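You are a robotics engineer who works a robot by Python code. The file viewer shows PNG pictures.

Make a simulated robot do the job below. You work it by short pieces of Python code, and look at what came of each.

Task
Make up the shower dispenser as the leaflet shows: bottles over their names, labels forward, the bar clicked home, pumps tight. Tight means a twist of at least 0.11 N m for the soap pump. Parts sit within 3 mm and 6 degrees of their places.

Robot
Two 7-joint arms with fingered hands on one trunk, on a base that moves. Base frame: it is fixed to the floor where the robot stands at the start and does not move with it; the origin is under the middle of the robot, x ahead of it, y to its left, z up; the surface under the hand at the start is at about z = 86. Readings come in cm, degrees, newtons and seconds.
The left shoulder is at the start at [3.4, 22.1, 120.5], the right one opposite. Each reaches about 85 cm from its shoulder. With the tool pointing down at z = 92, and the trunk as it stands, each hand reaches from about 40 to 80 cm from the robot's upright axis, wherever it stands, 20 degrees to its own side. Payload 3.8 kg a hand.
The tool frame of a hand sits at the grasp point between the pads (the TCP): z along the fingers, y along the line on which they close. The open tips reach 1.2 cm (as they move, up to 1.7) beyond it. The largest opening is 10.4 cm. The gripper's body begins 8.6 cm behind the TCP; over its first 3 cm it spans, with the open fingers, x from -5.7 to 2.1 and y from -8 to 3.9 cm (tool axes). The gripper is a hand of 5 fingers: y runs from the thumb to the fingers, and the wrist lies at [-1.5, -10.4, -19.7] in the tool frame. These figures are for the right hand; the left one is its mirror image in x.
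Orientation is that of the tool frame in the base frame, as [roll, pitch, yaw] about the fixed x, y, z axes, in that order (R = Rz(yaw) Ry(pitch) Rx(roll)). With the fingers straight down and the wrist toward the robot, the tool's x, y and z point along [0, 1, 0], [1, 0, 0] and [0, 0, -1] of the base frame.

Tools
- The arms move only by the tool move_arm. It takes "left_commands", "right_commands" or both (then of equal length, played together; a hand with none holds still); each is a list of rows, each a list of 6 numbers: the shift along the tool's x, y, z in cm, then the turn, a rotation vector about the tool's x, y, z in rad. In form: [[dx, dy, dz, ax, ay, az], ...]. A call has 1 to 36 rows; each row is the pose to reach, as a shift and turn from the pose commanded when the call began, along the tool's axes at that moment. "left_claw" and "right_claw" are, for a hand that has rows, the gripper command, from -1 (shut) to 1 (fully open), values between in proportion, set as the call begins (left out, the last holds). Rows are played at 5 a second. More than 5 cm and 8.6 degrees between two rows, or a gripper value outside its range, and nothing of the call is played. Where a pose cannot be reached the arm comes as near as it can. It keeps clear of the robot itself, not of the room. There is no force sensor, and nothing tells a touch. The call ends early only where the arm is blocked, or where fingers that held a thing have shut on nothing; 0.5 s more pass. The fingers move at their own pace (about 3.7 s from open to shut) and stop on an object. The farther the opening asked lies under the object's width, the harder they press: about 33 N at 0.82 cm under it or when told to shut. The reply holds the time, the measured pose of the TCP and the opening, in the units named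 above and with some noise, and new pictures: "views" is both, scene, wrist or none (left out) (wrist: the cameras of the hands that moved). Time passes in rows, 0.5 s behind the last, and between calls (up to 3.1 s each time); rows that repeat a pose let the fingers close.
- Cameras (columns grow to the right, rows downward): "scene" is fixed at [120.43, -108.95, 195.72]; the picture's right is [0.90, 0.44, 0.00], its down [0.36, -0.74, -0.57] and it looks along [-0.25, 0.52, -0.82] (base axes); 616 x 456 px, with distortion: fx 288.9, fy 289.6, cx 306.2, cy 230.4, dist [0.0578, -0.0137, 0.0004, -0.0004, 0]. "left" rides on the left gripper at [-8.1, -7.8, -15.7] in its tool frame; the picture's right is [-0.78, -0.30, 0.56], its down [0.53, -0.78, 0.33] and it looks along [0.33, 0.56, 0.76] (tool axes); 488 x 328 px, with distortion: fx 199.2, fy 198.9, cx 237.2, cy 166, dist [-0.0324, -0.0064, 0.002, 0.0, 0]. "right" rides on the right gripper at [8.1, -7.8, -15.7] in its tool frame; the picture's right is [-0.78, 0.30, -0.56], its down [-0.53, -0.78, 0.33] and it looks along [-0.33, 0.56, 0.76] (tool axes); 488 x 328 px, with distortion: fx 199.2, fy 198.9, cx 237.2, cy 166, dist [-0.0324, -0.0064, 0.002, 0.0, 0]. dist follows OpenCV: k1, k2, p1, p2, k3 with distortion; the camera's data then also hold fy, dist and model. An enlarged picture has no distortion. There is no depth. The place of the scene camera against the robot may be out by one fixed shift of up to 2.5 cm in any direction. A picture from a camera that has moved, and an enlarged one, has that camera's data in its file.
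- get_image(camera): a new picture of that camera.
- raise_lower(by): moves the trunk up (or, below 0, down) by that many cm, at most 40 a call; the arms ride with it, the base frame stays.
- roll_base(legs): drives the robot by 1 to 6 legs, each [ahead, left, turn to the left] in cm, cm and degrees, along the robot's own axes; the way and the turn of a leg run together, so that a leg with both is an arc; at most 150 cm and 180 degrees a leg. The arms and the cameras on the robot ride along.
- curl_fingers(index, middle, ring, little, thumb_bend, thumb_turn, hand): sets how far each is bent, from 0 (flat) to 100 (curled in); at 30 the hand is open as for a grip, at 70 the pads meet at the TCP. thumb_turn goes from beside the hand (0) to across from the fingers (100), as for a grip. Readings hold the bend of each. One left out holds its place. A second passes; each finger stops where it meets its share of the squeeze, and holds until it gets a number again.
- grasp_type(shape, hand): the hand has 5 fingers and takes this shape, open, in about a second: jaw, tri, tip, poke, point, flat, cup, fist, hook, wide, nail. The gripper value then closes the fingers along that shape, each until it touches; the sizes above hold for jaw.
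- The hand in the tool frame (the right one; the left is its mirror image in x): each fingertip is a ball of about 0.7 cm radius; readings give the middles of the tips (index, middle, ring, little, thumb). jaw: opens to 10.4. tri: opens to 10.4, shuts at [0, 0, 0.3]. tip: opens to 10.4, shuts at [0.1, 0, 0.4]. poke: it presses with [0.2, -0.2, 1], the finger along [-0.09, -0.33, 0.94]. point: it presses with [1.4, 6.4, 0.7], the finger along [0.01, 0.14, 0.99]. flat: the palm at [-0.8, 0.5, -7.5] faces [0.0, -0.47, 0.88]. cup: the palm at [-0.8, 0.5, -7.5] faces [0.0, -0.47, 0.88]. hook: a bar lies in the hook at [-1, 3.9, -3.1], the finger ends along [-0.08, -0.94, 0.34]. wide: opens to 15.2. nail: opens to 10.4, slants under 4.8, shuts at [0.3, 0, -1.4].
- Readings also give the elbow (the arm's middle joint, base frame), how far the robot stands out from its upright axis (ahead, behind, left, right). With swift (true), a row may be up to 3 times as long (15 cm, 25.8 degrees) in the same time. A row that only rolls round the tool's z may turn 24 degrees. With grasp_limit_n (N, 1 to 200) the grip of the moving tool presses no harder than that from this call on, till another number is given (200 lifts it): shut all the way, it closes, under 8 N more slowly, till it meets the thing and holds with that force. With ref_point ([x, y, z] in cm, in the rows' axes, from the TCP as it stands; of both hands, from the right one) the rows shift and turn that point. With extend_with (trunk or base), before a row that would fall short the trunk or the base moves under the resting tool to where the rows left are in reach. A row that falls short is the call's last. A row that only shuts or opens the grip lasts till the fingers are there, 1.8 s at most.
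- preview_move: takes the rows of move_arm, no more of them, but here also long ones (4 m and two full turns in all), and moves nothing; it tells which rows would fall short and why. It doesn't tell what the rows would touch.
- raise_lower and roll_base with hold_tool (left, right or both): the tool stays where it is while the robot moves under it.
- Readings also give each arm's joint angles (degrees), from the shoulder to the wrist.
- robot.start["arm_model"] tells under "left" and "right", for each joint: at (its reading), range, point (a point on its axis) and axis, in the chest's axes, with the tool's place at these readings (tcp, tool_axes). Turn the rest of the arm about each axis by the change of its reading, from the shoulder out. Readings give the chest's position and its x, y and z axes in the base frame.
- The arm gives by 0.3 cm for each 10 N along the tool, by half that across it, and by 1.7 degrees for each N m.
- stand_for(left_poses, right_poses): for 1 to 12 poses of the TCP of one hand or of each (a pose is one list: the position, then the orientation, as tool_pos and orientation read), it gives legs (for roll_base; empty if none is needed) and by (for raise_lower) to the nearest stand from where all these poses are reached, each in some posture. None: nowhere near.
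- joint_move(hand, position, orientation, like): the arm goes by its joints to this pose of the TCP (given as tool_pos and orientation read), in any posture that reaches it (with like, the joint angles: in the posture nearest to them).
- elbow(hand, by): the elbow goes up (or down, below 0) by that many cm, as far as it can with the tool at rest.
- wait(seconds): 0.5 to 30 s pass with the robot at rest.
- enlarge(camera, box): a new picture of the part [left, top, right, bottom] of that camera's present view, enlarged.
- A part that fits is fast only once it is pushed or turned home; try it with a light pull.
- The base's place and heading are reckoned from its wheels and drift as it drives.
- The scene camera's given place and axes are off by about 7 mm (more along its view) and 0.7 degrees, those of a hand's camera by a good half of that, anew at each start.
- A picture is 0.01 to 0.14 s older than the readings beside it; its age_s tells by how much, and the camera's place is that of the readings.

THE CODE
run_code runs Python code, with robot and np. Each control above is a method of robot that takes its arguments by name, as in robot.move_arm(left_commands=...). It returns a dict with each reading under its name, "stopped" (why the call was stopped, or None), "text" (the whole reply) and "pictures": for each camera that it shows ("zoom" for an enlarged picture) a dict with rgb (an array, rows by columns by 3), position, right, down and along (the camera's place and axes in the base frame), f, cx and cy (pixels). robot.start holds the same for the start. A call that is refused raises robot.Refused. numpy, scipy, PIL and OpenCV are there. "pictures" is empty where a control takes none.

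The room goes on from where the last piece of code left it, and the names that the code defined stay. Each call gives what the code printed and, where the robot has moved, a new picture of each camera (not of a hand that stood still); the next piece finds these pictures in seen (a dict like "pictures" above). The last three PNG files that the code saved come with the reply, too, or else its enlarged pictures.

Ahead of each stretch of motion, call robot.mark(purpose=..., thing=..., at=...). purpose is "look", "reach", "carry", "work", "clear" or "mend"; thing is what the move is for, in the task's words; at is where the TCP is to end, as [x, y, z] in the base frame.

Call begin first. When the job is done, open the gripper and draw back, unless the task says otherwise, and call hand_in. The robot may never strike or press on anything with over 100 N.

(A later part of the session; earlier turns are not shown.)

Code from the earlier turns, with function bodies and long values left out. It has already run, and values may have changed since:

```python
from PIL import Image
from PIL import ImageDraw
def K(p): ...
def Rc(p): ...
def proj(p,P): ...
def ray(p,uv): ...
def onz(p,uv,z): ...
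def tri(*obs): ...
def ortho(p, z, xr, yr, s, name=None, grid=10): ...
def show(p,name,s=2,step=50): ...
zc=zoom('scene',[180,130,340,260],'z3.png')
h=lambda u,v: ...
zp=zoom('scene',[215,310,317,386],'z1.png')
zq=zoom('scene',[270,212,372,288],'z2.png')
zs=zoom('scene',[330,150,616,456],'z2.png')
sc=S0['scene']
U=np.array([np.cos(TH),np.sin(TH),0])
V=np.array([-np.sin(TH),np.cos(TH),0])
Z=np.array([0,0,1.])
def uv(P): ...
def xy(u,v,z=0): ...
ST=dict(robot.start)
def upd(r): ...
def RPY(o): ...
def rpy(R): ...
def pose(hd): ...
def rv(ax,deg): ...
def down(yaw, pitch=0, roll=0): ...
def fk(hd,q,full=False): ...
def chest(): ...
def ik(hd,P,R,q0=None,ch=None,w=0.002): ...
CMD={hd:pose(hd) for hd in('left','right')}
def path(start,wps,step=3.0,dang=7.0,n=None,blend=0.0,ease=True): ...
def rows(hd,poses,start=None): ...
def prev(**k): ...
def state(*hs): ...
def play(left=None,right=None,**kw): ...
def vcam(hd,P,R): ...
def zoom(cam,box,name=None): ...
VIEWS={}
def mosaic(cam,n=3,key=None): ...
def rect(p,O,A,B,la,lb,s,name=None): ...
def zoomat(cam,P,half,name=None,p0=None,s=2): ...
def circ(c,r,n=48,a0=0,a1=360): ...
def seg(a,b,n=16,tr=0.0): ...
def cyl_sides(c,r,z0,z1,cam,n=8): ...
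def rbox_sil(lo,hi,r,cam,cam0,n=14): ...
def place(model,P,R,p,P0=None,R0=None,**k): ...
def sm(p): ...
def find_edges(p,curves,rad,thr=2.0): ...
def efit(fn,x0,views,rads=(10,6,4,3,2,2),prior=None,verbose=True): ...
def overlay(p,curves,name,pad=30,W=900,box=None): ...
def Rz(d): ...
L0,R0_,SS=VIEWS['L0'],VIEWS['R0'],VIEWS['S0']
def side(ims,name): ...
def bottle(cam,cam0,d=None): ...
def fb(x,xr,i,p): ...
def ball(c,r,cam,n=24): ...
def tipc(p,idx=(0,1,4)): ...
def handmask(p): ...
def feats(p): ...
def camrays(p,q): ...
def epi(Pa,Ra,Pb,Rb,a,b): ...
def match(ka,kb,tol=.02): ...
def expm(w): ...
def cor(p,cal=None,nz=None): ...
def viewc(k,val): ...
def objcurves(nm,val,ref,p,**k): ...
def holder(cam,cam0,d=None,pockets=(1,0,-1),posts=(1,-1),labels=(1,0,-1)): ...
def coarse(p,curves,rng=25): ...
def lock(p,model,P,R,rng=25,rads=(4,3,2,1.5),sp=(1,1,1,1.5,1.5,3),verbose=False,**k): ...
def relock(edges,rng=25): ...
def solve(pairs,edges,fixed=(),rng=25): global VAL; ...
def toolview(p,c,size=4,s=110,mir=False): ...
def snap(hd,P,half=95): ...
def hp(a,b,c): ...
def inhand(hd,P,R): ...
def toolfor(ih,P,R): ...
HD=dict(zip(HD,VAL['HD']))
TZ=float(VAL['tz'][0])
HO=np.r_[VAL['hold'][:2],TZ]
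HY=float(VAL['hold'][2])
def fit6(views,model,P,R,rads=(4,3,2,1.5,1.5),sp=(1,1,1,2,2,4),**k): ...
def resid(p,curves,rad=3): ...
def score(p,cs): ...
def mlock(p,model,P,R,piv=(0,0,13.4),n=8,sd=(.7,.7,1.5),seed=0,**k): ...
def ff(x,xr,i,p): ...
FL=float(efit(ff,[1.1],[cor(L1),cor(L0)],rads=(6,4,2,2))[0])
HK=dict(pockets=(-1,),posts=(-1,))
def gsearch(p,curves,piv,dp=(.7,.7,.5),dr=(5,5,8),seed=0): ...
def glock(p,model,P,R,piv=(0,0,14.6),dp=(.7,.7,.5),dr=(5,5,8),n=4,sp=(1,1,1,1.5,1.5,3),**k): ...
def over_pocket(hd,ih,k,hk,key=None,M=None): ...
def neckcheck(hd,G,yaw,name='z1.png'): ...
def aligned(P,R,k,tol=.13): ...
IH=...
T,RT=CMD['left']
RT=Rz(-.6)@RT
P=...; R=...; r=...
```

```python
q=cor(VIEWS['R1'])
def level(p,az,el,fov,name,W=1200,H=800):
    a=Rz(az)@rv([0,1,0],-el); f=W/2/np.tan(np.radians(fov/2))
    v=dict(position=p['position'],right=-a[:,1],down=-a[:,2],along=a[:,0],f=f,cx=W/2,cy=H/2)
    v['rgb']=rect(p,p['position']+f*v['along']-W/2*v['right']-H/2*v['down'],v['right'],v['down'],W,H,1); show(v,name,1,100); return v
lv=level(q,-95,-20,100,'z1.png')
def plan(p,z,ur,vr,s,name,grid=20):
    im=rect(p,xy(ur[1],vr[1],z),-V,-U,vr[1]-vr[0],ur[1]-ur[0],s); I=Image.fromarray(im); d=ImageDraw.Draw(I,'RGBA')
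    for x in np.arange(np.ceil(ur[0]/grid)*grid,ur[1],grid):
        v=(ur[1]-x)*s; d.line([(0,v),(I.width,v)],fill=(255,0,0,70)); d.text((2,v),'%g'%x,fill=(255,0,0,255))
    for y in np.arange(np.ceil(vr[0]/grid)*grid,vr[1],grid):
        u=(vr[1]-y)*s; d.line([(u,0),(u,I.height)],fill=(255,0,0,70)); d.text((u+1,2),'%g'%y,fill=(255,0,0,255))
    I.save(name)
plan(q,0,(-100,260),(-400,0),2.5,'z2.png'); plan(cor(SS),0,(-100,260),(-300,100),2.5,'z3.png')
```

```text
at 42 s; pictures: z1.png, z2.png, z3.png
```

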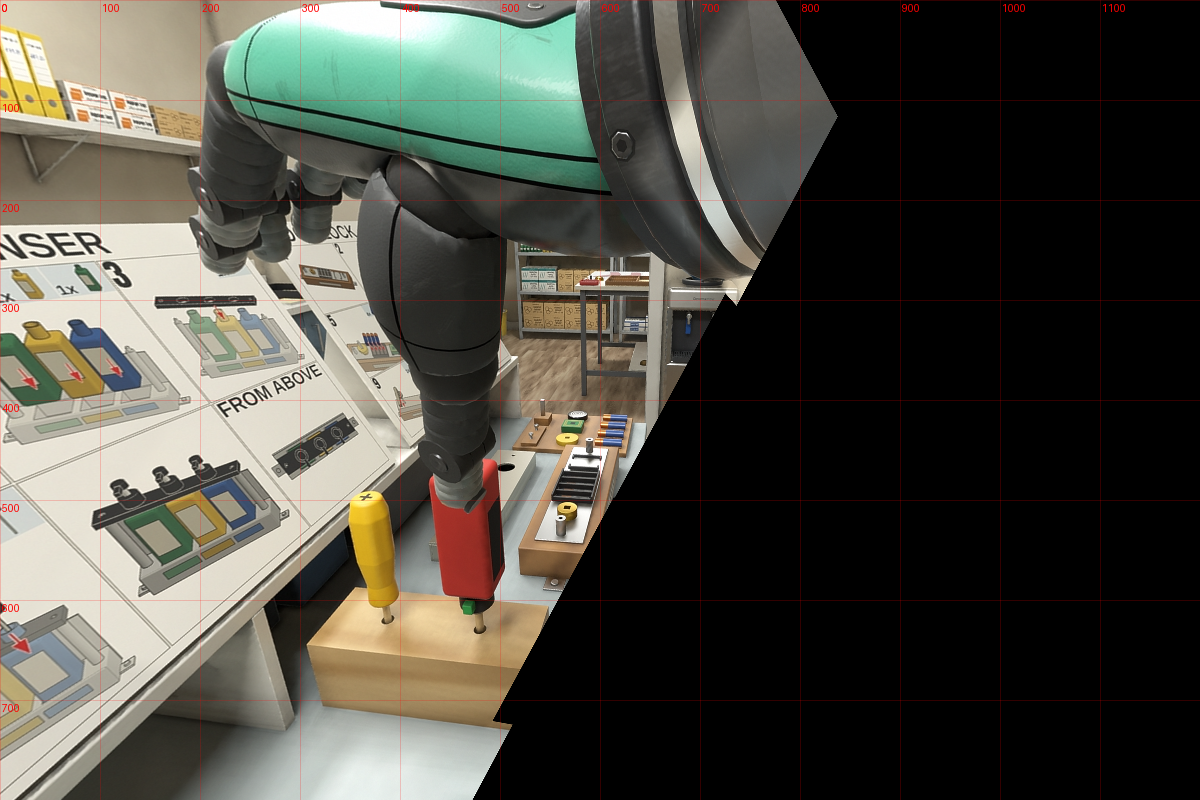

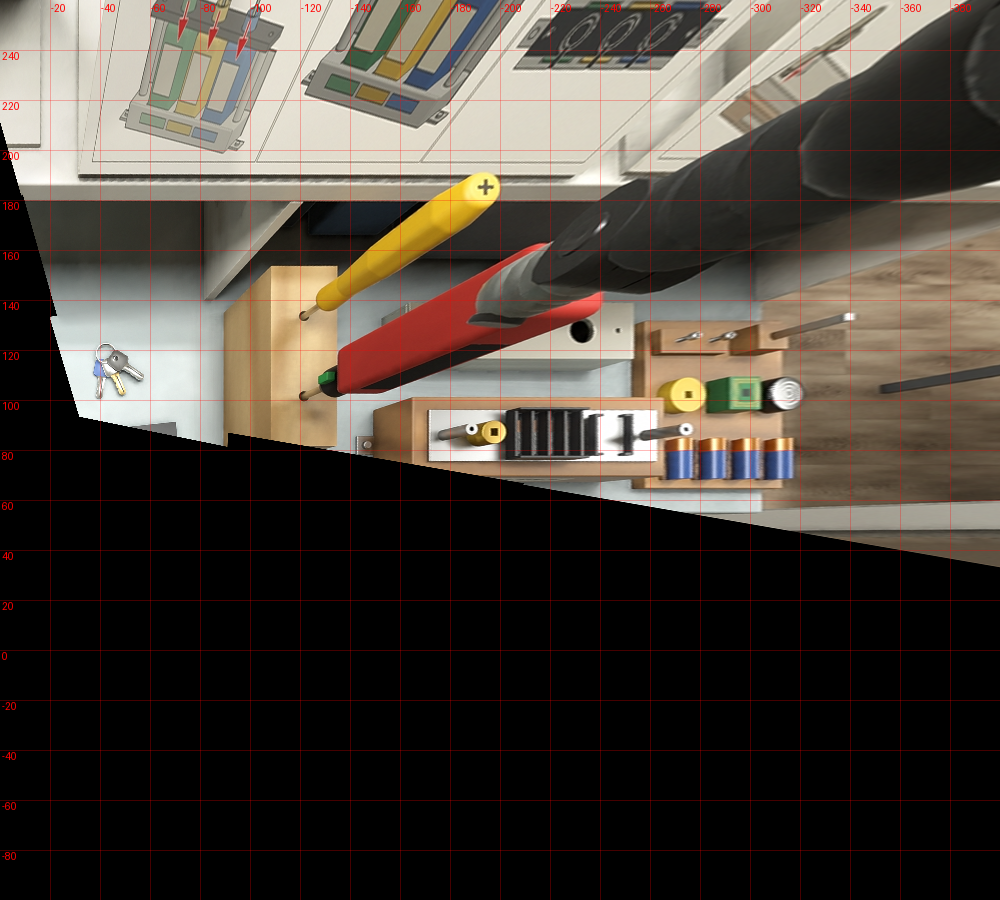

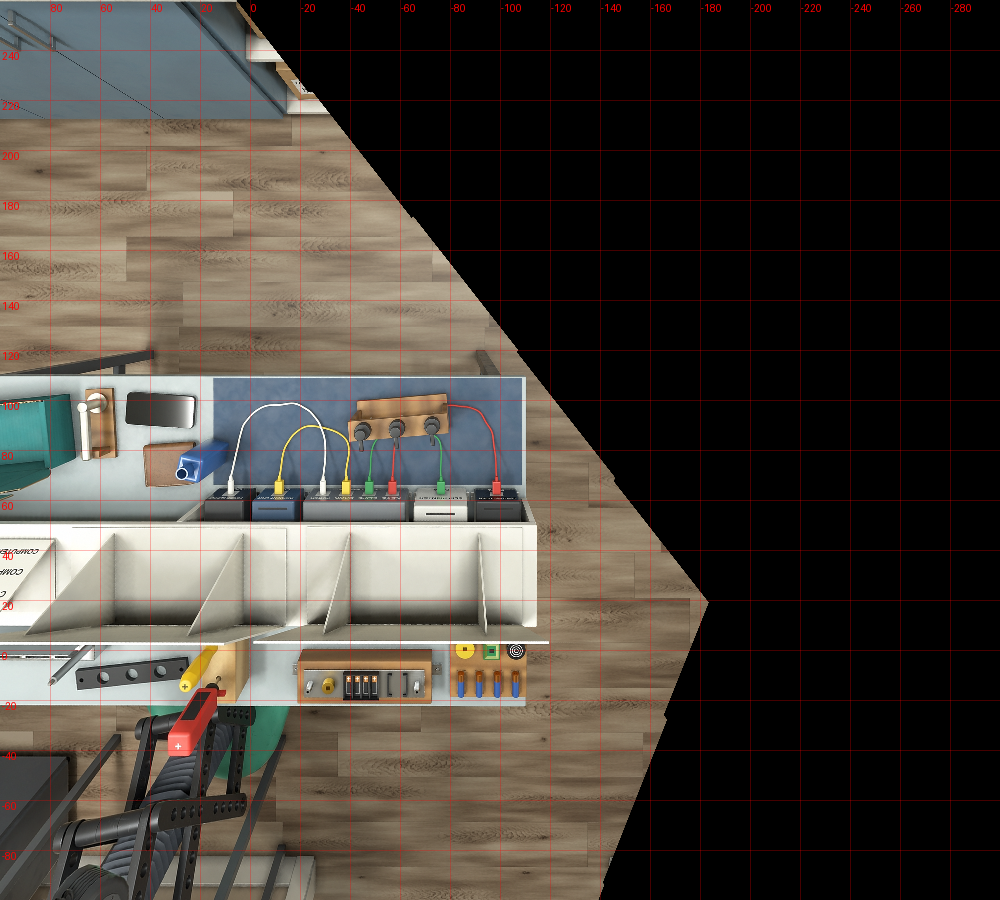

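```python
d=ray(lv,(215,40)); print('wall corner',[uv(lv['position']+d*(u-lv['position']@U)/(d@U)) for u in(255,265,275)])
Pt=np.array([44,20,119.])
robot.mark(purpose='clear',thing='conditioner bottle',at=Pt.tolist())
r=play(left=[CMD['left']],left_claw=0.15)
r=play(left=path(CMD['left'],[(CMD['left'][0]+[0,0,6],CMD['left'][1]),(Pt,down(0))],step=3,blend=3))
mosaic('left',4,'L6')
def basepose():
    x,y,a=ST['robot x, y, heading']; return np.array([x,y,0.]),Rz(a)
def drive(legs,**k):
    P0,R0=basepose(); r=upd(robot.roll_base(legs=[[float(v) for v in l] for l in legs],**k)); P1,R1=basepose()
    for hd in CMD:
        CMD[hd]=(P1+R1@R0.T@(CMD[hd][0]-P0),R1@R0.T@CMD[hd][1])
    if r['stopped']: print('STOPPED',r['stopped'])
    state(); print('base uv',uv(P1),ST['robot x, y, heading'][2]+12.4); return r
robot.mark(purpose='reach',thing='body wash bottle',at=xy(106.8,-28.4,100).tolist())
r=drive([[-5,-98,-12.4]]); print(r['text'][:300])
mosaic('right',4,'R2'); lv2=level(cor(VIEWS['R2']),-75,-20,120,'z1.png')
```

```text
wall corner [array([ 255.  , -245.23,  202.52]), array([ 265.  , -257.05,  206.14]), array([ 275.  , -268.86,  209.76])]
left pos [ 65.28  -3.86 100.8 ] uv [ 64.59  10.25 100.8 ] err [-0.08  0.04  0.13] [ 0.   -0.44  0.09] gap 6.11 q [79.7, 7.9, -65.2, 64.1, 43.0, -70.6, 36.0] elbow [32.05, 23.36, 113.6]
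t 43.5 base [-0.02, 0.06, -0.0] chest [-0.46, -0.1, 120.68] out [72.3, 36.8, 34.1, 48.8]
left pos [ 43.89  20.03 119.11] uv [ 38.56  28.99 119.11] err [-0.11  0.03  0.11] [ 0.2 -0.1 -0. ] gap 6.11 q [87.1, 57.8, -46.6, 122.7, 72.8, -104.4, 53.7] elbow [20.74, 45.74, 120.11]
t 47.3 base [-0.02, 0.06, -0.0] chest [-0.55, 0.01, 120.77] out [57.6, 36.8, 53.4, 48.8]
left pos [ 33.17 -83.19 119.01] uv [ 50.26 -74.13 119.01] err [0.04 0.06 0.01] [ 0.08 -0.12 -0.2 ] gap 6.11 q [87.1, 57.8, -46.5, 122.7, 72.8, -104.5, 53.8] elbow [15.43, -53.89, 120.26]
right pos [  32.99 -129.62  121.88] uv [  60.05 -119.51  121.88] err [ 0.3   0.32 -0.12] [ 0.01 -0.04  0.08] gap 10.39 q [110.2, 50.4, -89.0, 122.1, 25.6, -115.1, 77.7] elbow [2.1, -141.24, 126.34]
t 53.3 base [-13.77, -94.92, -10.4] chest [-14.06, -94.68, 120.84] out [57.6, 35.8, 53.5, 48.7]
base uv [  6.93 -95.66   0.  ] 2.0
time_s: 53.3
left_tool_pos: [33.17, -83.19, 119.01]
left_orientation: [179.9, -0.1, 79.4]
left_finger_gap: 6.11
left_shape: tri
left_bend: [47.0, 47.0, 95.0, 96.0, 46.0, 99.0]
left_fingertips: [[-1.0, 3.71, 0.38], [0.86, 3.67, 0.47], [2.51, -0.65, -5.51], [3.68, -0.94, -6.2], [-0.06, -3.78, 0.3]]
le
at 53 s; pictures: scene, right, left, z1.png
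```

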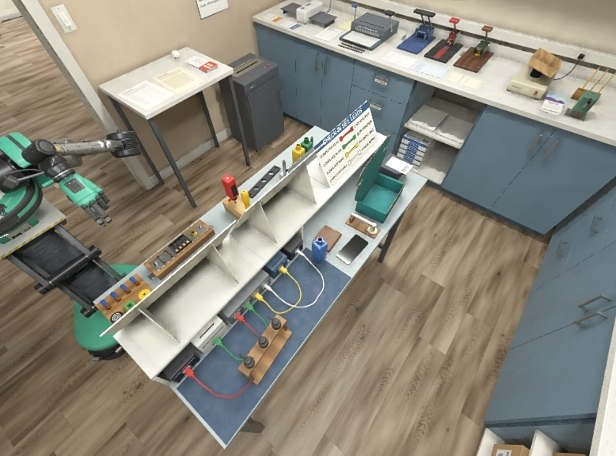

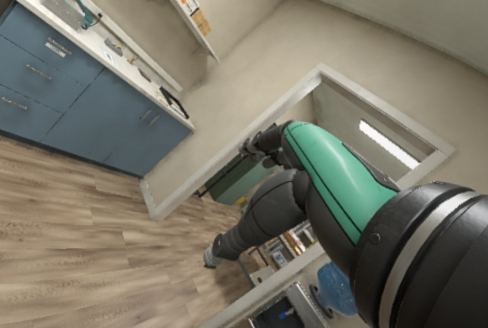

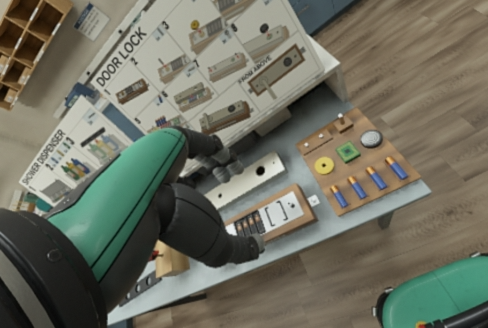

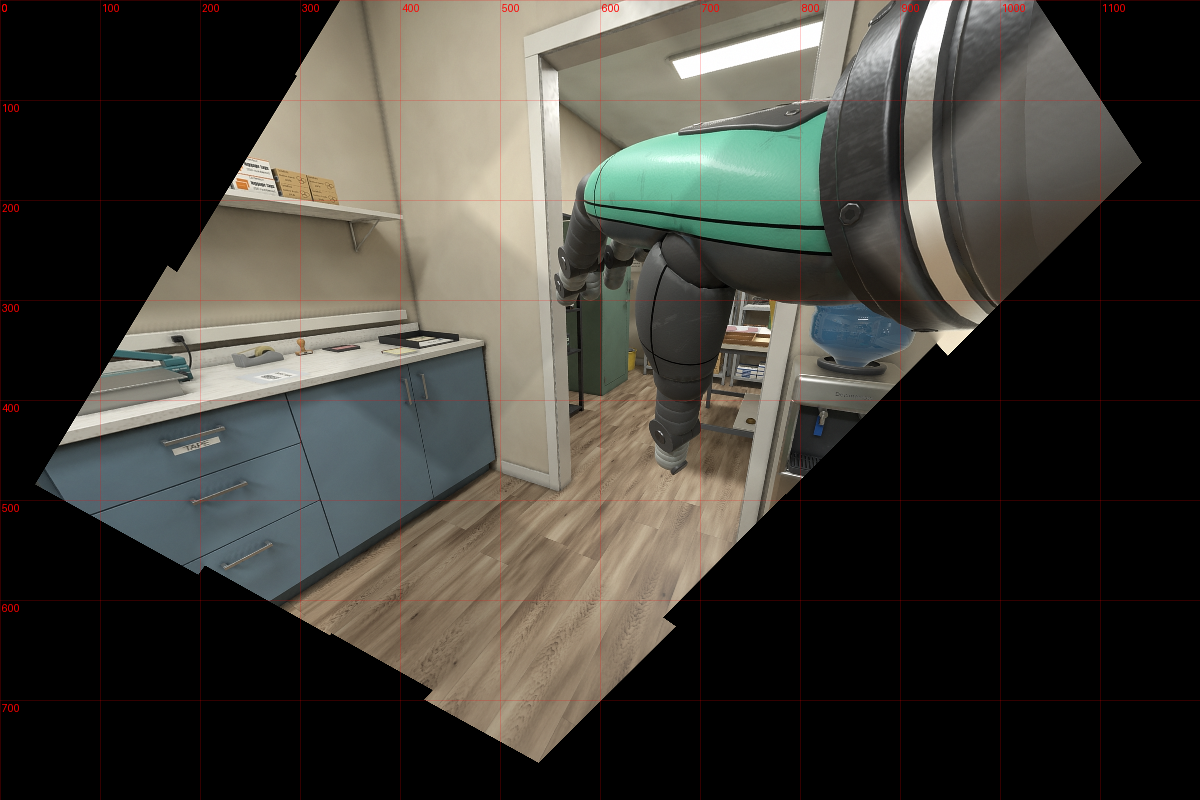

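```python
print('jamb',uv(onz(lv2,(560,490),0)),uv(onz(lv2,(500,473),0)),'cab foot',uv(onz(lv2,(285,607),0)))
print('cooler tap',uv(tri((lv,(688,324)),(lv2,(820,425)))[0]),'corner',uv(tri((lv,(671,289)),(lv2,(800,376)))[0]))
print('counter edge',uv(onz(lv2,(483,342),90)),uv(onz(lv2,(66,436),90)))
zs['cam']='scene'; sc['cam']='scene'; zq['cam']='scene'; zp['cam']='scene'; zc['cam']='scene'
print('table',uv(onz(cor(zs),h(675,91),TZ)),uv(onz(cor(zs),h(67,888),TZ)),uv(onz(cor(sc),h(187,603),TZ)))
s=cor(dict(seen['left'],cam='left')); print('corner by left cam',uv(onz(s,(431,194),TZ)))
for z in (123,126,130): print('lock leaflet top',uv(onz(cor(sc),h(200,671),z)),uv(onz(cor(sc),h(471,440),z)))
S1=mosaic('scene',5,'S1'); q=cor(S1)
Pb,Rb=glock(q,bottle,onz(cor(zq),h(604,327),TZ+14.6)-[0,0,14.6],Rz(-24),dp=(.4,.4,.1),dr=(.3,.3,8),sp=(1,1,.01,.1,.1,3)); print('blue',uv(Pb),rpy(Rb))
BLUE=(Pb,rpy(Rb)[2])
overlay(q,place(bottle,Pb,Rb,q),'z1.png',W=600)
zoomat('scene',hp(0,0,12),52,'z2.png',s=1);
```

```text
jamb [ 159.34 -253.98    0.  ] [ 206.37 -251.73    0.  ] cab foot [ 213.23 -135.01    0.  ]
cooler tap [  36.12 -225.11   81.37] corner [  44.43 -224.47   96.77]
counter edge [ 203.44 -247.3    90.  ] [ 201.65 -109.93   90.  ]
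table [123.15  45.1   85.84] [122.85 -96.69  85.84] [ 48.93 -96.46  85.84]
corner by left cam [ 48.93 -95.03  85.84]
lock leaflet top [ 89.01 -94.3  123.  ] [ 89.05 -50.25 123.  ]
lock leaflet top [ 91.11 -93.69 126.  ] [ 91.16 -51.45 126.  ]
lock leaflet top [ 93.93 -92.89 130.  ] [ 93.97 -53.06 130.  ]
scores [0.67 0.67 0.67 0.67]
blue [106.43 -27.41  85.93] [ -0.08  -0.24 -25.69]
at 53 s; pictures: z1.png, z2.png
```

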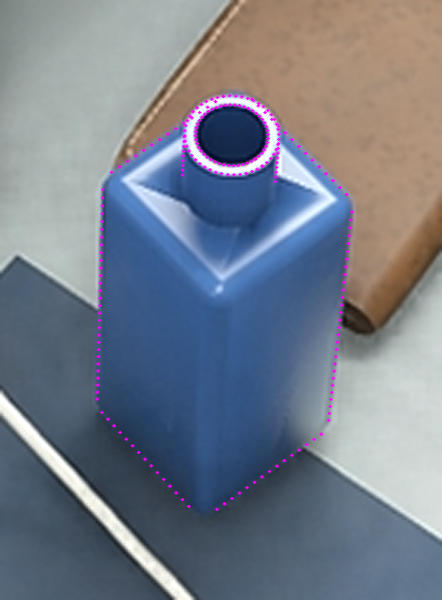

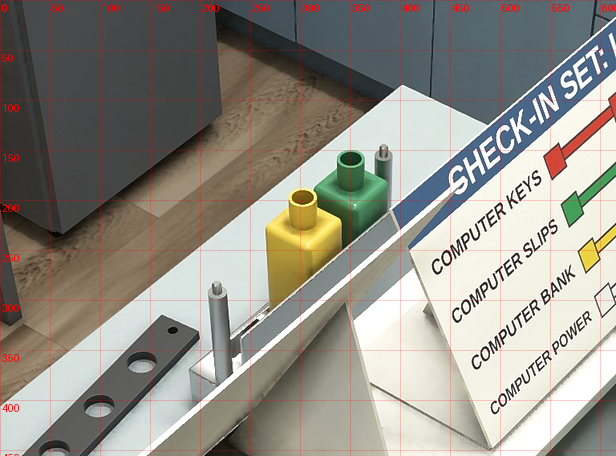

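```python
CH0=(np.array([-.5,0,120.8]),np.array(robot.start['chest axes']).T)
def sweep(hd,P,y0,q0,ch=CH0):
    q,e=ik(hd,P,down(y0),q0,ch); out=[]
    if e>.05: return None
    for s in(-1,1):
        qq=q.copy(); y=y0
        while abs(y)<180:
            q2,e=ik(hd,P,down(y+10*s),qq,ch,w=.01)
            if e>.15 or abs(q2-qq).max()>40: break
            qq=q2;y+=10*s
        out.append(y)
    return out
q0=[60,35,-45,90,35,-80,40]
for x in(45,52,58,65):
    print(x,[(y,sweep('right',np.array([x,y,102.]),0,q0)) for y in(10,-5,-20,-35)])
B0,RB=basepose()
for y in(60,90,110,130,-40,-60,-80):
    print(y,end=' '); prev(right=[(B0+RB@[55,-20,110],RB@down(0)),(B0+RB@[55,-20,102],RB@down(y/2)),(B0+RB@[55,-20,102],RB@down(y))])
```

```text
45 [(10, [-90, 170]), (-5, [-130, 180]), (-20, [-130, 180]), (-35, [-140, 180])]
52 [(10, [-70, 130]), (-5, [-140, 170]), (-20, [-140, 180]), (-35, [-160, 170])]
58 [(10, [-50, 100]), (-5, [-100, 120]), (-20, [-130, 120]), (-35, [-140, 100])]
65 [(10, [-20, 60]), (-5, [-60, 80]), (-20, [-90, 80]), (-35, [-100, 60])]
60 every row is in reach
right fingertips at the last pose, as now bent (base frame): [[40.3, -119.6, 101.6], [41.7, -120.6, 101.5], [43.0, -121.7, 101.9], [44.0, -122.8, 103.8], [33.2, -128.9, 101.7]]
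90 every row is in reach
right fingertips at the last pose, as now bent (base frame): [[37.5, -118.6, 101.6], [39.2, -118.8, 101.5], [40.8, -119.1, 101.9], [42.3, -119.5, 103.8], [36.0, -130.2, 101.7]]
110 every row is in reach
right fingertips at the last pose, as now bent (base frame): [[35.5, -118.8, 101.6], [37.1, -118.4, 101.5], [38.8, -118.1, 101.9], [40.3, -118.0, 103.8], [38.0, -130.2, 101.7]]
130 every row is in reach
right fingertips at the last pose, as now bent (base frame): [[33.6, -119.6, 101.6], [35.1, -118.7, 101.5], [36.5, -117.9, 101.9], [37.9, -117.3, 103.8], [40.0, -129.5, 101.7]]
-40 every row is in reach
right fingertips at the last pose, as now bent (base frame): [[41.2, -128.4, 101.6], [40.0, -129.6, 101.5], [38.6, -130.7, 101.9], [37.4, -131.5, 103.8], [33.3, -119.8, 101.7]]
-60 every row is in reach
right fingertips at the last pose, as now bent (base frame): [[39.6, -129.6, 101.6], [38.0, -130.3, 101.5], [36.4, -130.9, 101.9], [34.9, -131.2, 103.8], [35.0, -118.8, 101.7]]
-80 every row is in reach
right fingertips at the last pose, as now bent (base frame): [[37.6, -130.2, 101.6], [35.9, -130.3, 101.5], [34.2, -130.3, 101.9], [32.7, -130.0, 103.8], [37.1, -118.5, 101.7]]
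at 53 s; pictures: scene
```

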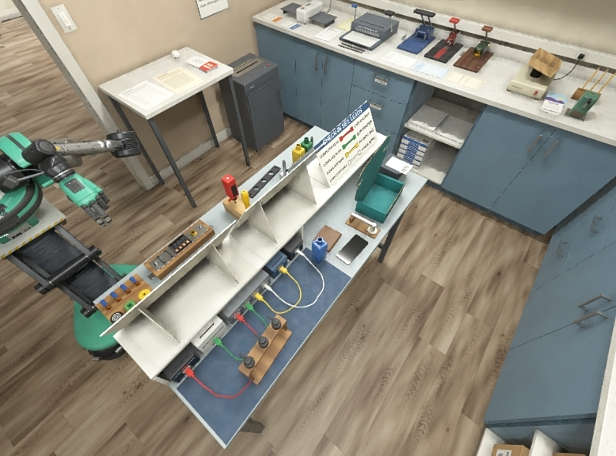

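```python
plan(cor(S1),20,(-50,70),(-150,-40),7,'z1.png',10); plan(cor(SS),20,(-60,60),(-50,60),7,'z2.png',10); plan(cor(L0),20,(-60,60),(-50,60),7,'z3.png',10)
```

```text
at 53 s; pictures: z1.png, z2.png, z3.png
```

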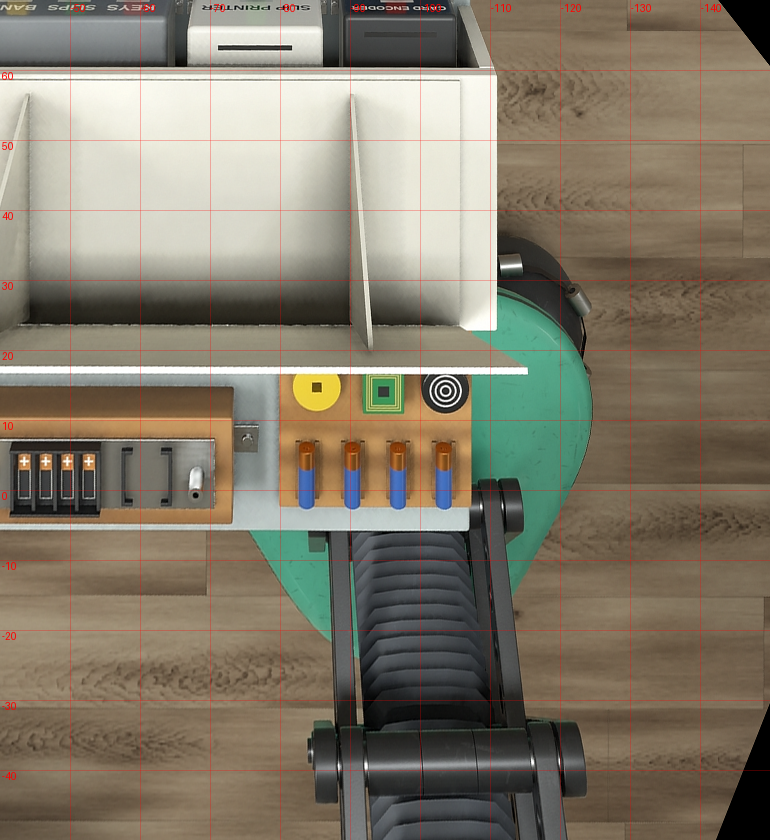

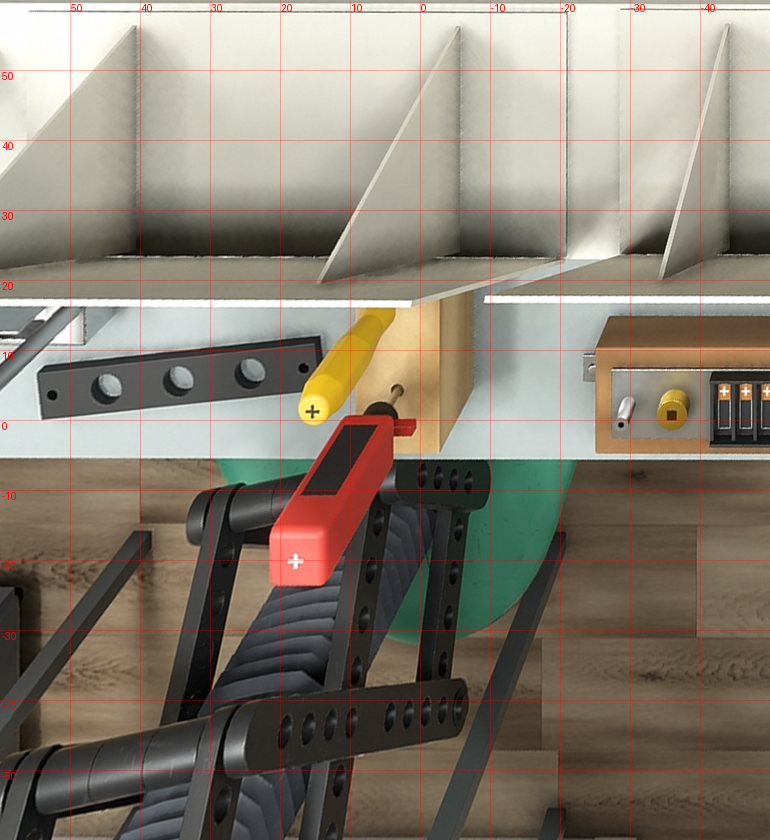

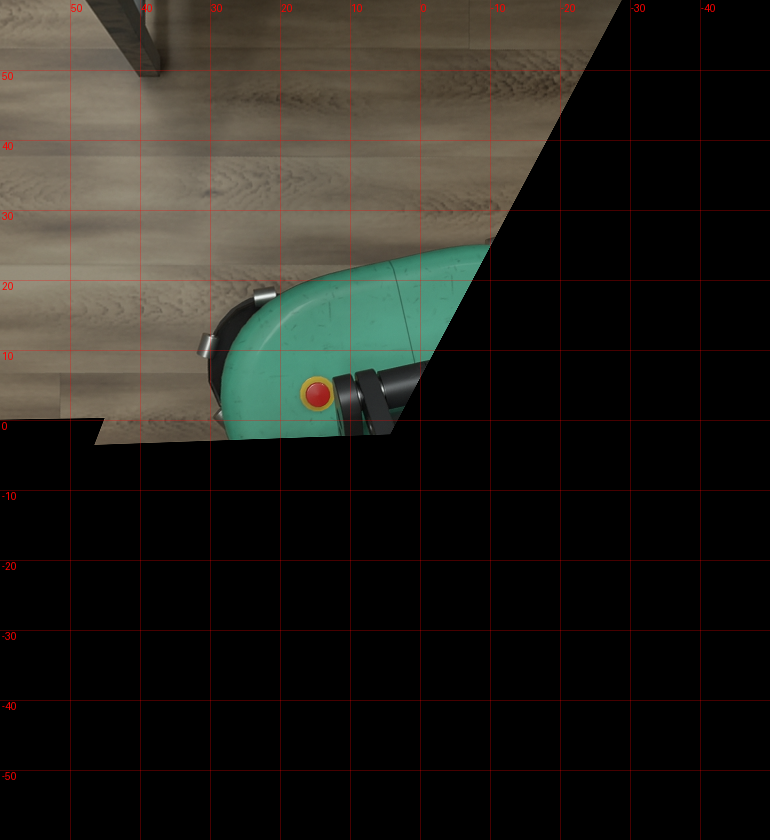

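```python
robot.mark(purpose='reach',thing='body wash bottle',at=xy(106.4,-27.4,100).tolist())
r=drive([[-4.2,-119.5,89],[-4.2,-119.5,89]])
mosaic('right',4,'R3'); mosaic('left',4,'L7');
```

```text
left pos [  91.21 -142.65  119.13] uv [ 119.71 -119.74  119.13] err [ 0.03 -0.27  0.13] [-0.07  0.12  0.1 ] gap 6.11 q [87.1, 57.7, -46.5, 122.7, 72.8, -104.5, 53.8] elbow [107.18, -172.87, 119.74]
right pos [ 94.21 -96.24 122.03] uv [112.68 -73.76 122.03] err [-0.18 -0.44  0.03] [0.07 0.1  0.2 ] gap 10.39 q [110.2, 50.5, -89.0, 122.1, 25.6, -115.1, 77.7] elbow [125.93, -86.42, 125.84]
t 67.0 base [138.69, -133.52, 166.2] chest [139.2, -133.82, 120.76] out [57.6, 36.7, 53.4, 48.7]
base uv [ 164.13 -100.62    0.  ] 178.6
at 67 s; pictures: scene, right, left, 445_zoom.png, 446_zoom.png, 447_zoom.png
```

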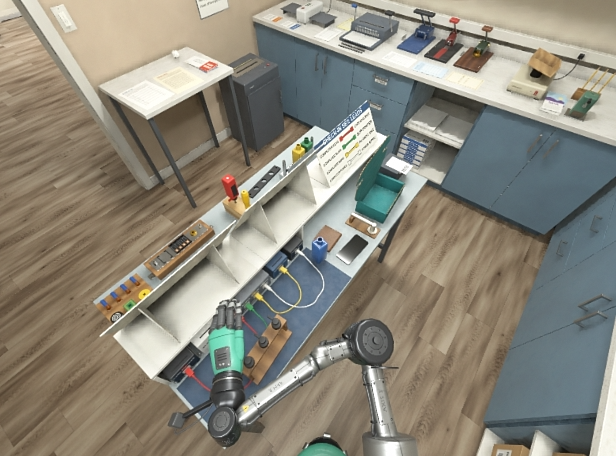

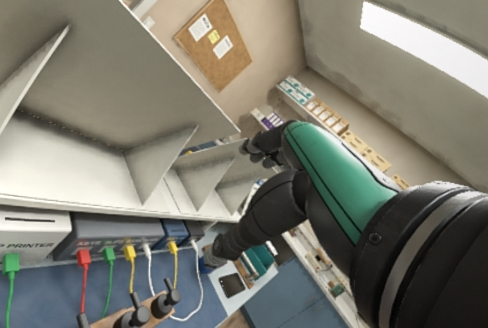

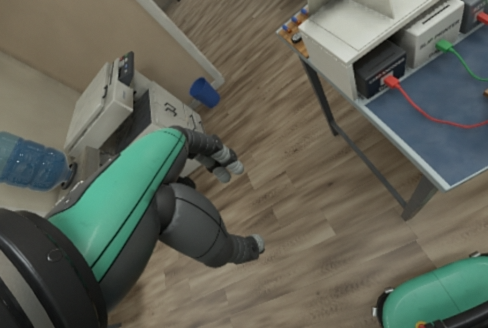

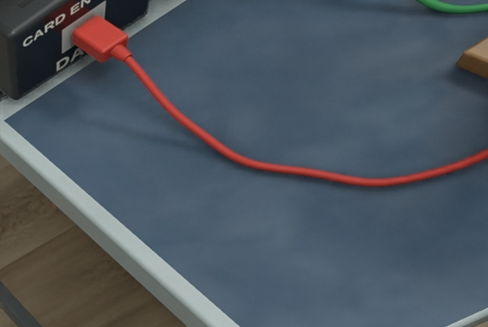

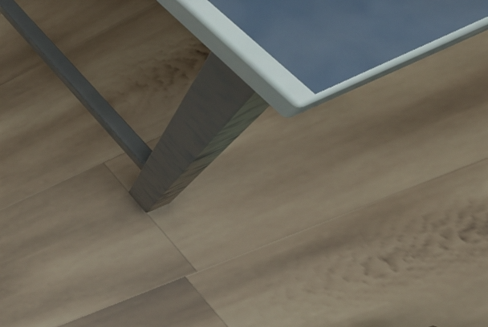

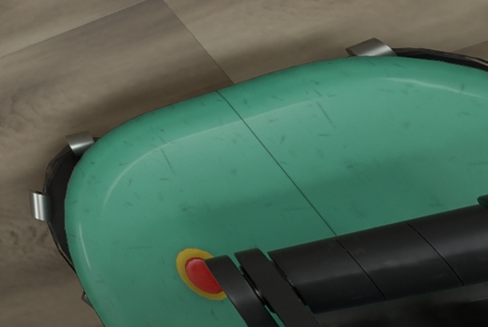

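```python
s=cor(dict(seen['left'],cam='left')); a=uv(onz(s,(445,189),TZ)); b=uv(onz(s,(277,31),TZ)); print(a,b,np.degrees(np.arctan2((a-b)[1],(a-b)[0])))
z=zoom('right',[95,265,195,328]); z['tool']=pose('right'); show(z,'z1.png'); zR3=z
zp2=zoomat('scene',xy(115,-69,98),51,'z2.png',s=2)
```

```text
[122.9  -96.94  85.84] [ 49.47 -96.05  85.84] -0.6882307767667827
at 67 s; pictures: z1.png, z2.png
```

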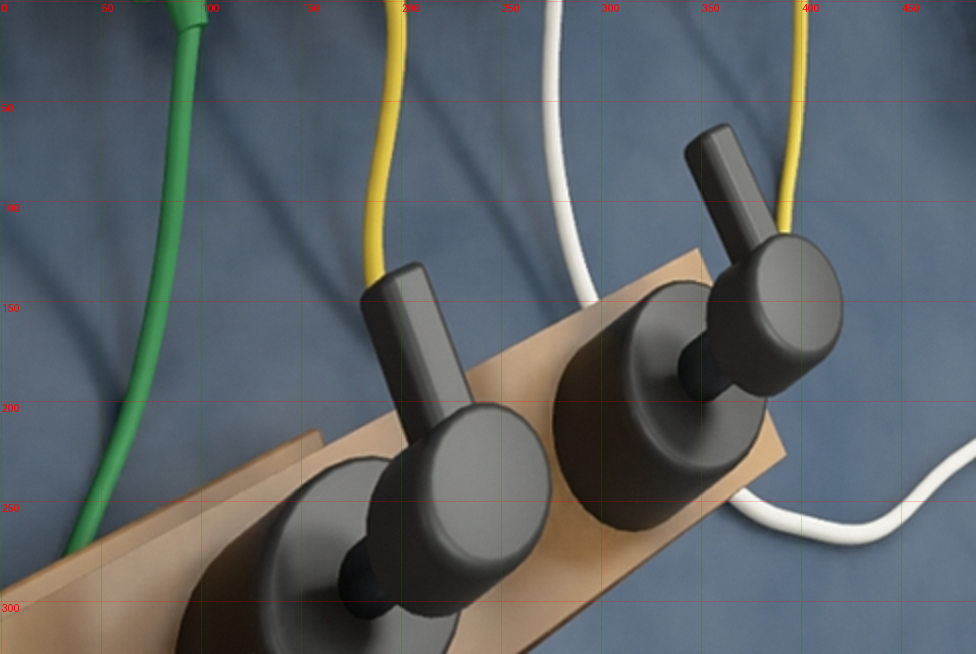

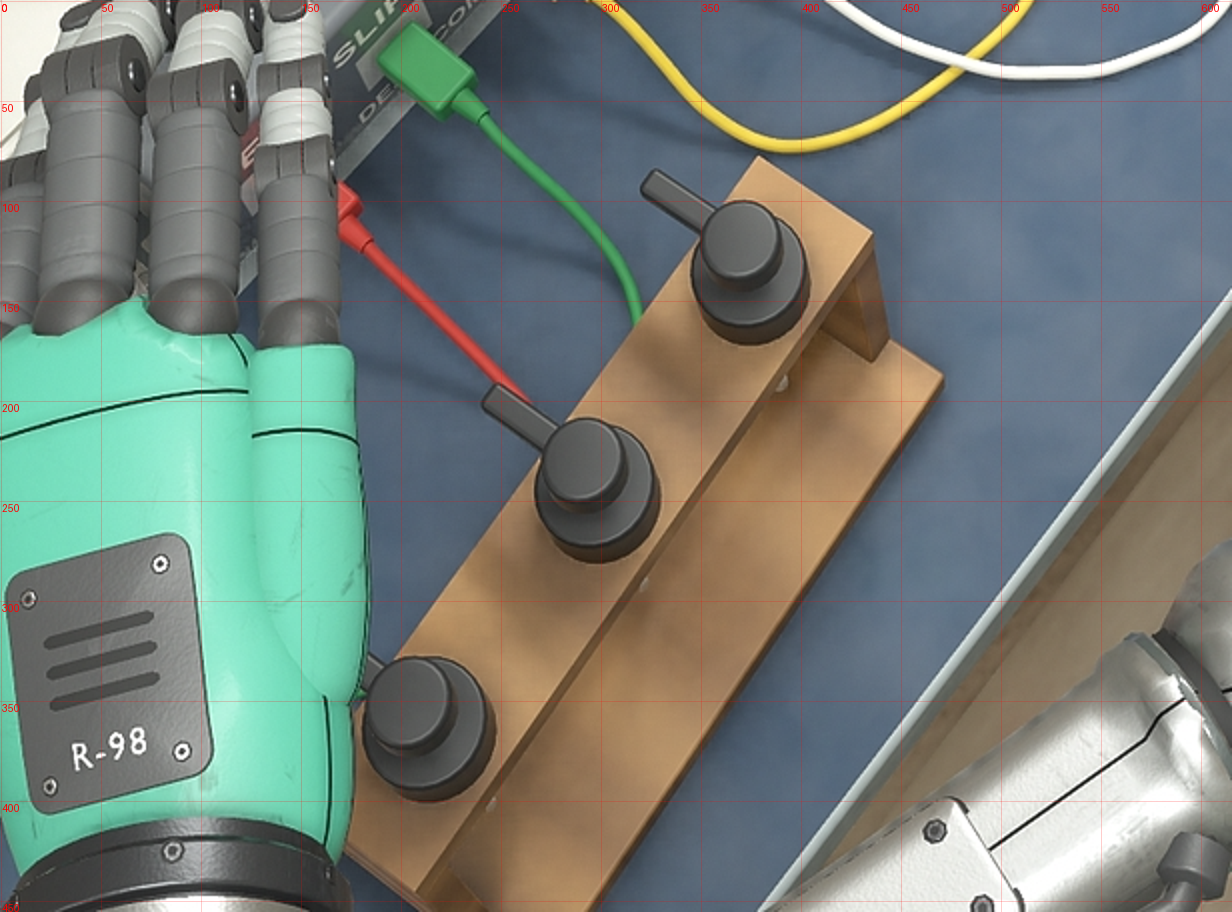

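```python
def leg_to(u,v,hd_deg):
    P0,R0=basepose(); a0=ST['robot x, y, heading'][2]; t=(hd_deg-12.4-a0+180)%360-180
    d=(Rz(a0+t/2).T@(xy(u,v)-P0))/np.sinc(np.radians(t)/2/np.pi); return [d[0],d[1],t]
q=cor(zR3); qs=cor(zp)
print([ (uv(x[0]),x[1]) for x in (tri((q,h(793,300)),(qs,h(727,139))),tri((q,h(489,487)),(qs,h(570,359))))])
l=leg_to(162,-49,180); print(l)
r=drive([l])
mosaic('left',4,'L8'); mosaic('right',4,'R4')
zL8=zoomat('left',xy(115,-70,99),90,'z1.png')
```

```text
[(array([114.49, -62.39, 101.89]), [0.26, 0.26]), (array([115.09, -69.19, 102.12]), [0.2, 0.2])]
[np.float64(2.756735124014237), np.float64(-51.59509587085681), 1.4000000000000057]
left pos [100.12 -94.23 119.04] uv [118.02 -70.53 119.04] err [ 0.34 -0.39  0.04] [-0.08  0.12 -0.1 ] gap 6.11 q [87.1, 57.8, -46.5, 122.7, 72.8, -104.5, 53.8] elbow [117.45, -123.73, 120.09]
right pos [101.53 -47.55 121.89] uv [109.37 -24.64 121.89] err [ 0.02 -0.37 -0.11] [-0.08 -0.02  0.06] gap 10.39 q [110.2, 50.5, -89.0, 122.1, 25.6, -115.1, 77.7] elbow [132.88, -37.17, 126.36]
t 70.9 base [146.98, -83.49, 168.0] chest [147.66, -83.87, 120.81] out [57.6, 36.5, 53.4, 48.7]
base uv [161.48 -49.98   0.  ] 180.4
at 71 s; pictures: scene, right, left, z1.png
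```

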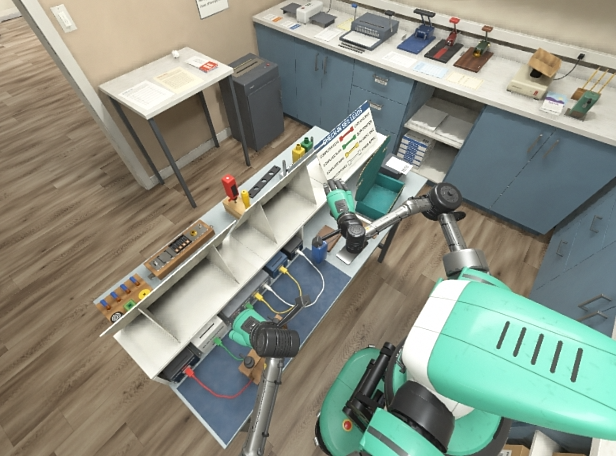

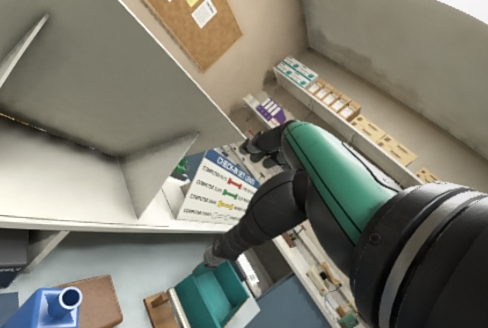

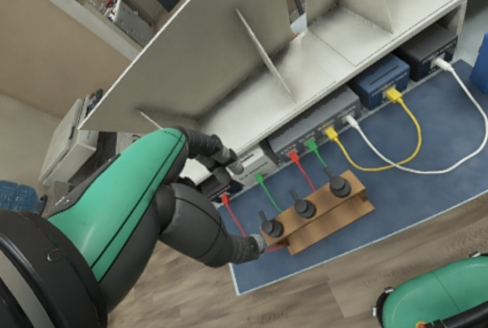

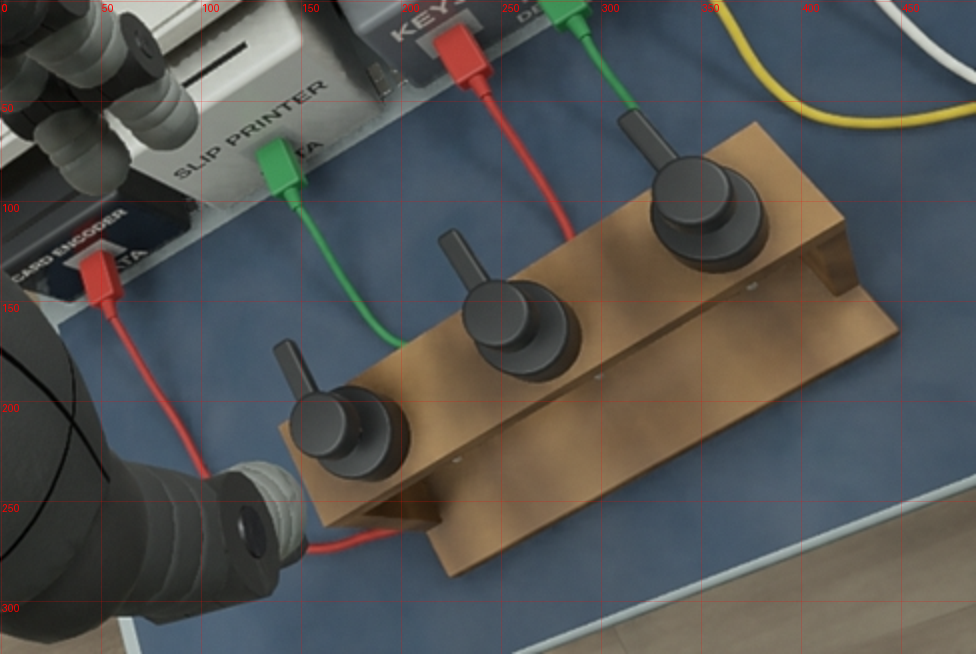

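```python
def rcyl(r,z0,z1,f,cam,cam0,n=20,top=True,bot=True):
    a=np.arctan2(cam0[1],cam0[0]); d=np.linalg.norm(cam0[:2]); b=np.arccos(min(1,r/max(d,1e-6))); out=[]
    for zc,t,on in((z1-f,np.linspace(a+b+.1,a+2*np.pi-b-.1,n),top),(z0+f,np.linspace(a-b+.1,a+b-.1,n),bot and b>.3)):
        if not on: continue
        e=np.stack([np.cos(t),np.sin(t),0*t],1); c=(r-f)*e+[0,0,zc]; v=cam-c; vr=(v*e).sum(1); nn=e*v[:,2:]-np.outer(vr,Z); nn/=np.linalg.norm(nn,axis=1)[:,None]; out.append(c+f*nn)
    if d>5: out+=cyl_sides([0,0],r,z0+f,z1-f,cam,5)
    return out
PD=dict(cr=1.65,ch=2.0,hr=1.1,h0=3.3,h1=4.6,sl=3.3,sw=.35,s0=3.6,s1=4.3,f=.2)
def pump(cam,cam0,d=None,spout=True,collar=True):
    d=d or PD; c=rcyl(d['hr'],d['h0'],d['h1'],d['f'],cam,cam0)
    if collar: c+=rcyl(d['cr'],0,d['ch'],d['f'],cam,cam0,26)
    if spout:
        zs=lambda vis:d['s0']+.05 if vis else d['s1']-.05
        for s in(1,-1):
            z=zs(cam0[1]*s>.35); c.append(seg([1.5,s*d['sw'],z],[d['sl']-.15,s*d['sw'],z],14))
        z=zs(cam0[0]>3.3); c.append(seg([d['sl'],-.22,z],[d['sl'],.22,z],4))
    return c
pv=[cor(zR3),cor(zp),cor(zL8)]; tops=[[(793,300),(489,487)],[(727,139),(570,359),(394,602)],[(691,189),(495,312),(319,425)]]
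init=[];own=[]
for i,(p,t) in enumerate(zip(pv,tops)):
    for a in t:
        P,R=glock(p,pump,onz(p,h(*a),102)-[0,0,PD['h1']],Rz(172),piv=(0,0,4.6),dp=(.3,.3,1.),dr=(.5,.5,6),sp=(1,1,1,.3,.3,3),n=2); print(i,uv(P),rpy(R)); init.append(np.r_[P,rpy(R)[2]%360]); own.append(i)
def fp(x,xr,i,p):
    d=dict(zip(PD,x[32:])); return [c for j in range(8) if own[j]==i for c in place(pump,x[4*j:4*j+3],Rz(x[4*j+3]),p,xr[4*j:4*j+3],Rz(xr[4*j+3]),d=d)]
for j in range(8):
    P=init[j][:3]; p=pv[own[j]]; init[j][:3]=onz(p,proj(p,P+[0,0,4.6])[0],102)-[0,0,4.6]
x=efit(fp,np.r_[np.concatenate(init),list(PD.values())],pv,rads=(6,4,3,2,1.5),prior=np.array([1,1,.2,5]*8+[.3]*9+[.05]))
print(np.array([np.r_[uv(x[4*j:4*j+3]),x[4*j+3]+12.4] for j in range(8)]),dict(zip(PD,x[32:].round(2))))
side([overlay(p,fp(x,x,i,p),None,W=700,pad=10) for i,p in enumerate(pv)],'z1.png'); XP=x.copy()
q=cor(VIEWS['R4']); Pb,Rb=glock(q,bottle,onz(cor(dict(seen['right'],cam='right')),(70,297),TZ+14.6)-[0,0,14.6],Rz(BLUE[1]),dp=(.4,.4,.2),dr=(.3,.3,4),sp=(1,1,.1,.1,.1,3)); print('blue',uv(Pb),rpy(Rb))
overlay(q,place(bottle,Pb,Rb,q),'z2.png',W=600);
```

```text
scores [0.74 0.73]
0 [114.5  -61.03  96.29] [ -0.4   -0.11 169.05]
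scores [0.51 0.51]
0 [115.12 -68.31  96.54] [  0.08   0.49 168.59]
scores [0.8 0.8]
1 [113.61 -61.97  95.34] [ -0.2   -0.5  173.17]
scores [0.73 0.73]
1 [114.23 -68.92  95.41] [ -0.14  -0.49 172.89]
scores [0.74 0.74]
1 [114.76 -76.04  95.18] [ -0.24  -0.48 172.96]
scores [0.73 0.73]
2 [114.55 -62.5   96.06] [ -0.11  -0.51 173.82]
scores [0.72 0.71]
2 [115.08 -69.5   96.03] [  0.1   -0.47 173.83]
scores [0.77 0.76]
2 [115.62 -76.66  96.01] [ -0.09  -0.31 173.19]
fit: n 1779 inl 0.94 med 0.13
[[114.65 -61.94  97.22 184.98]
 [115.17 -68.75  97.21 184.38]
 [114.19 -62.34  97.5  186.12]
 [114.78 -69.15  97.52 185.64]
 [115.36 -76.13  97.51 185.65]
 [114.87 -62.52  97.14 186.39]
 [115.39 -69.31  97.12 186.22]
 [115.91 -76.25  97.15 184.93]] {'cr': np.float64(1.59), 'ch': np.float64(1.9), 'hr': np.float64(1.09), 'h0': np.float64(3.19), 'h1': np.float64(4.37), 'sl': np.float64(3.19), 'sw': np.float64(0.34), 's0': np.float64(3.61), 's1': np.float64(4.21), 'f': np.float64(0.14)}
scores [0.64 0.64 0.63 0.63]
blue [107.17 -27.29  86.06] [ -0.     0.24 -24.34]
at 71 s; pictures: z1.png, z2.png
```

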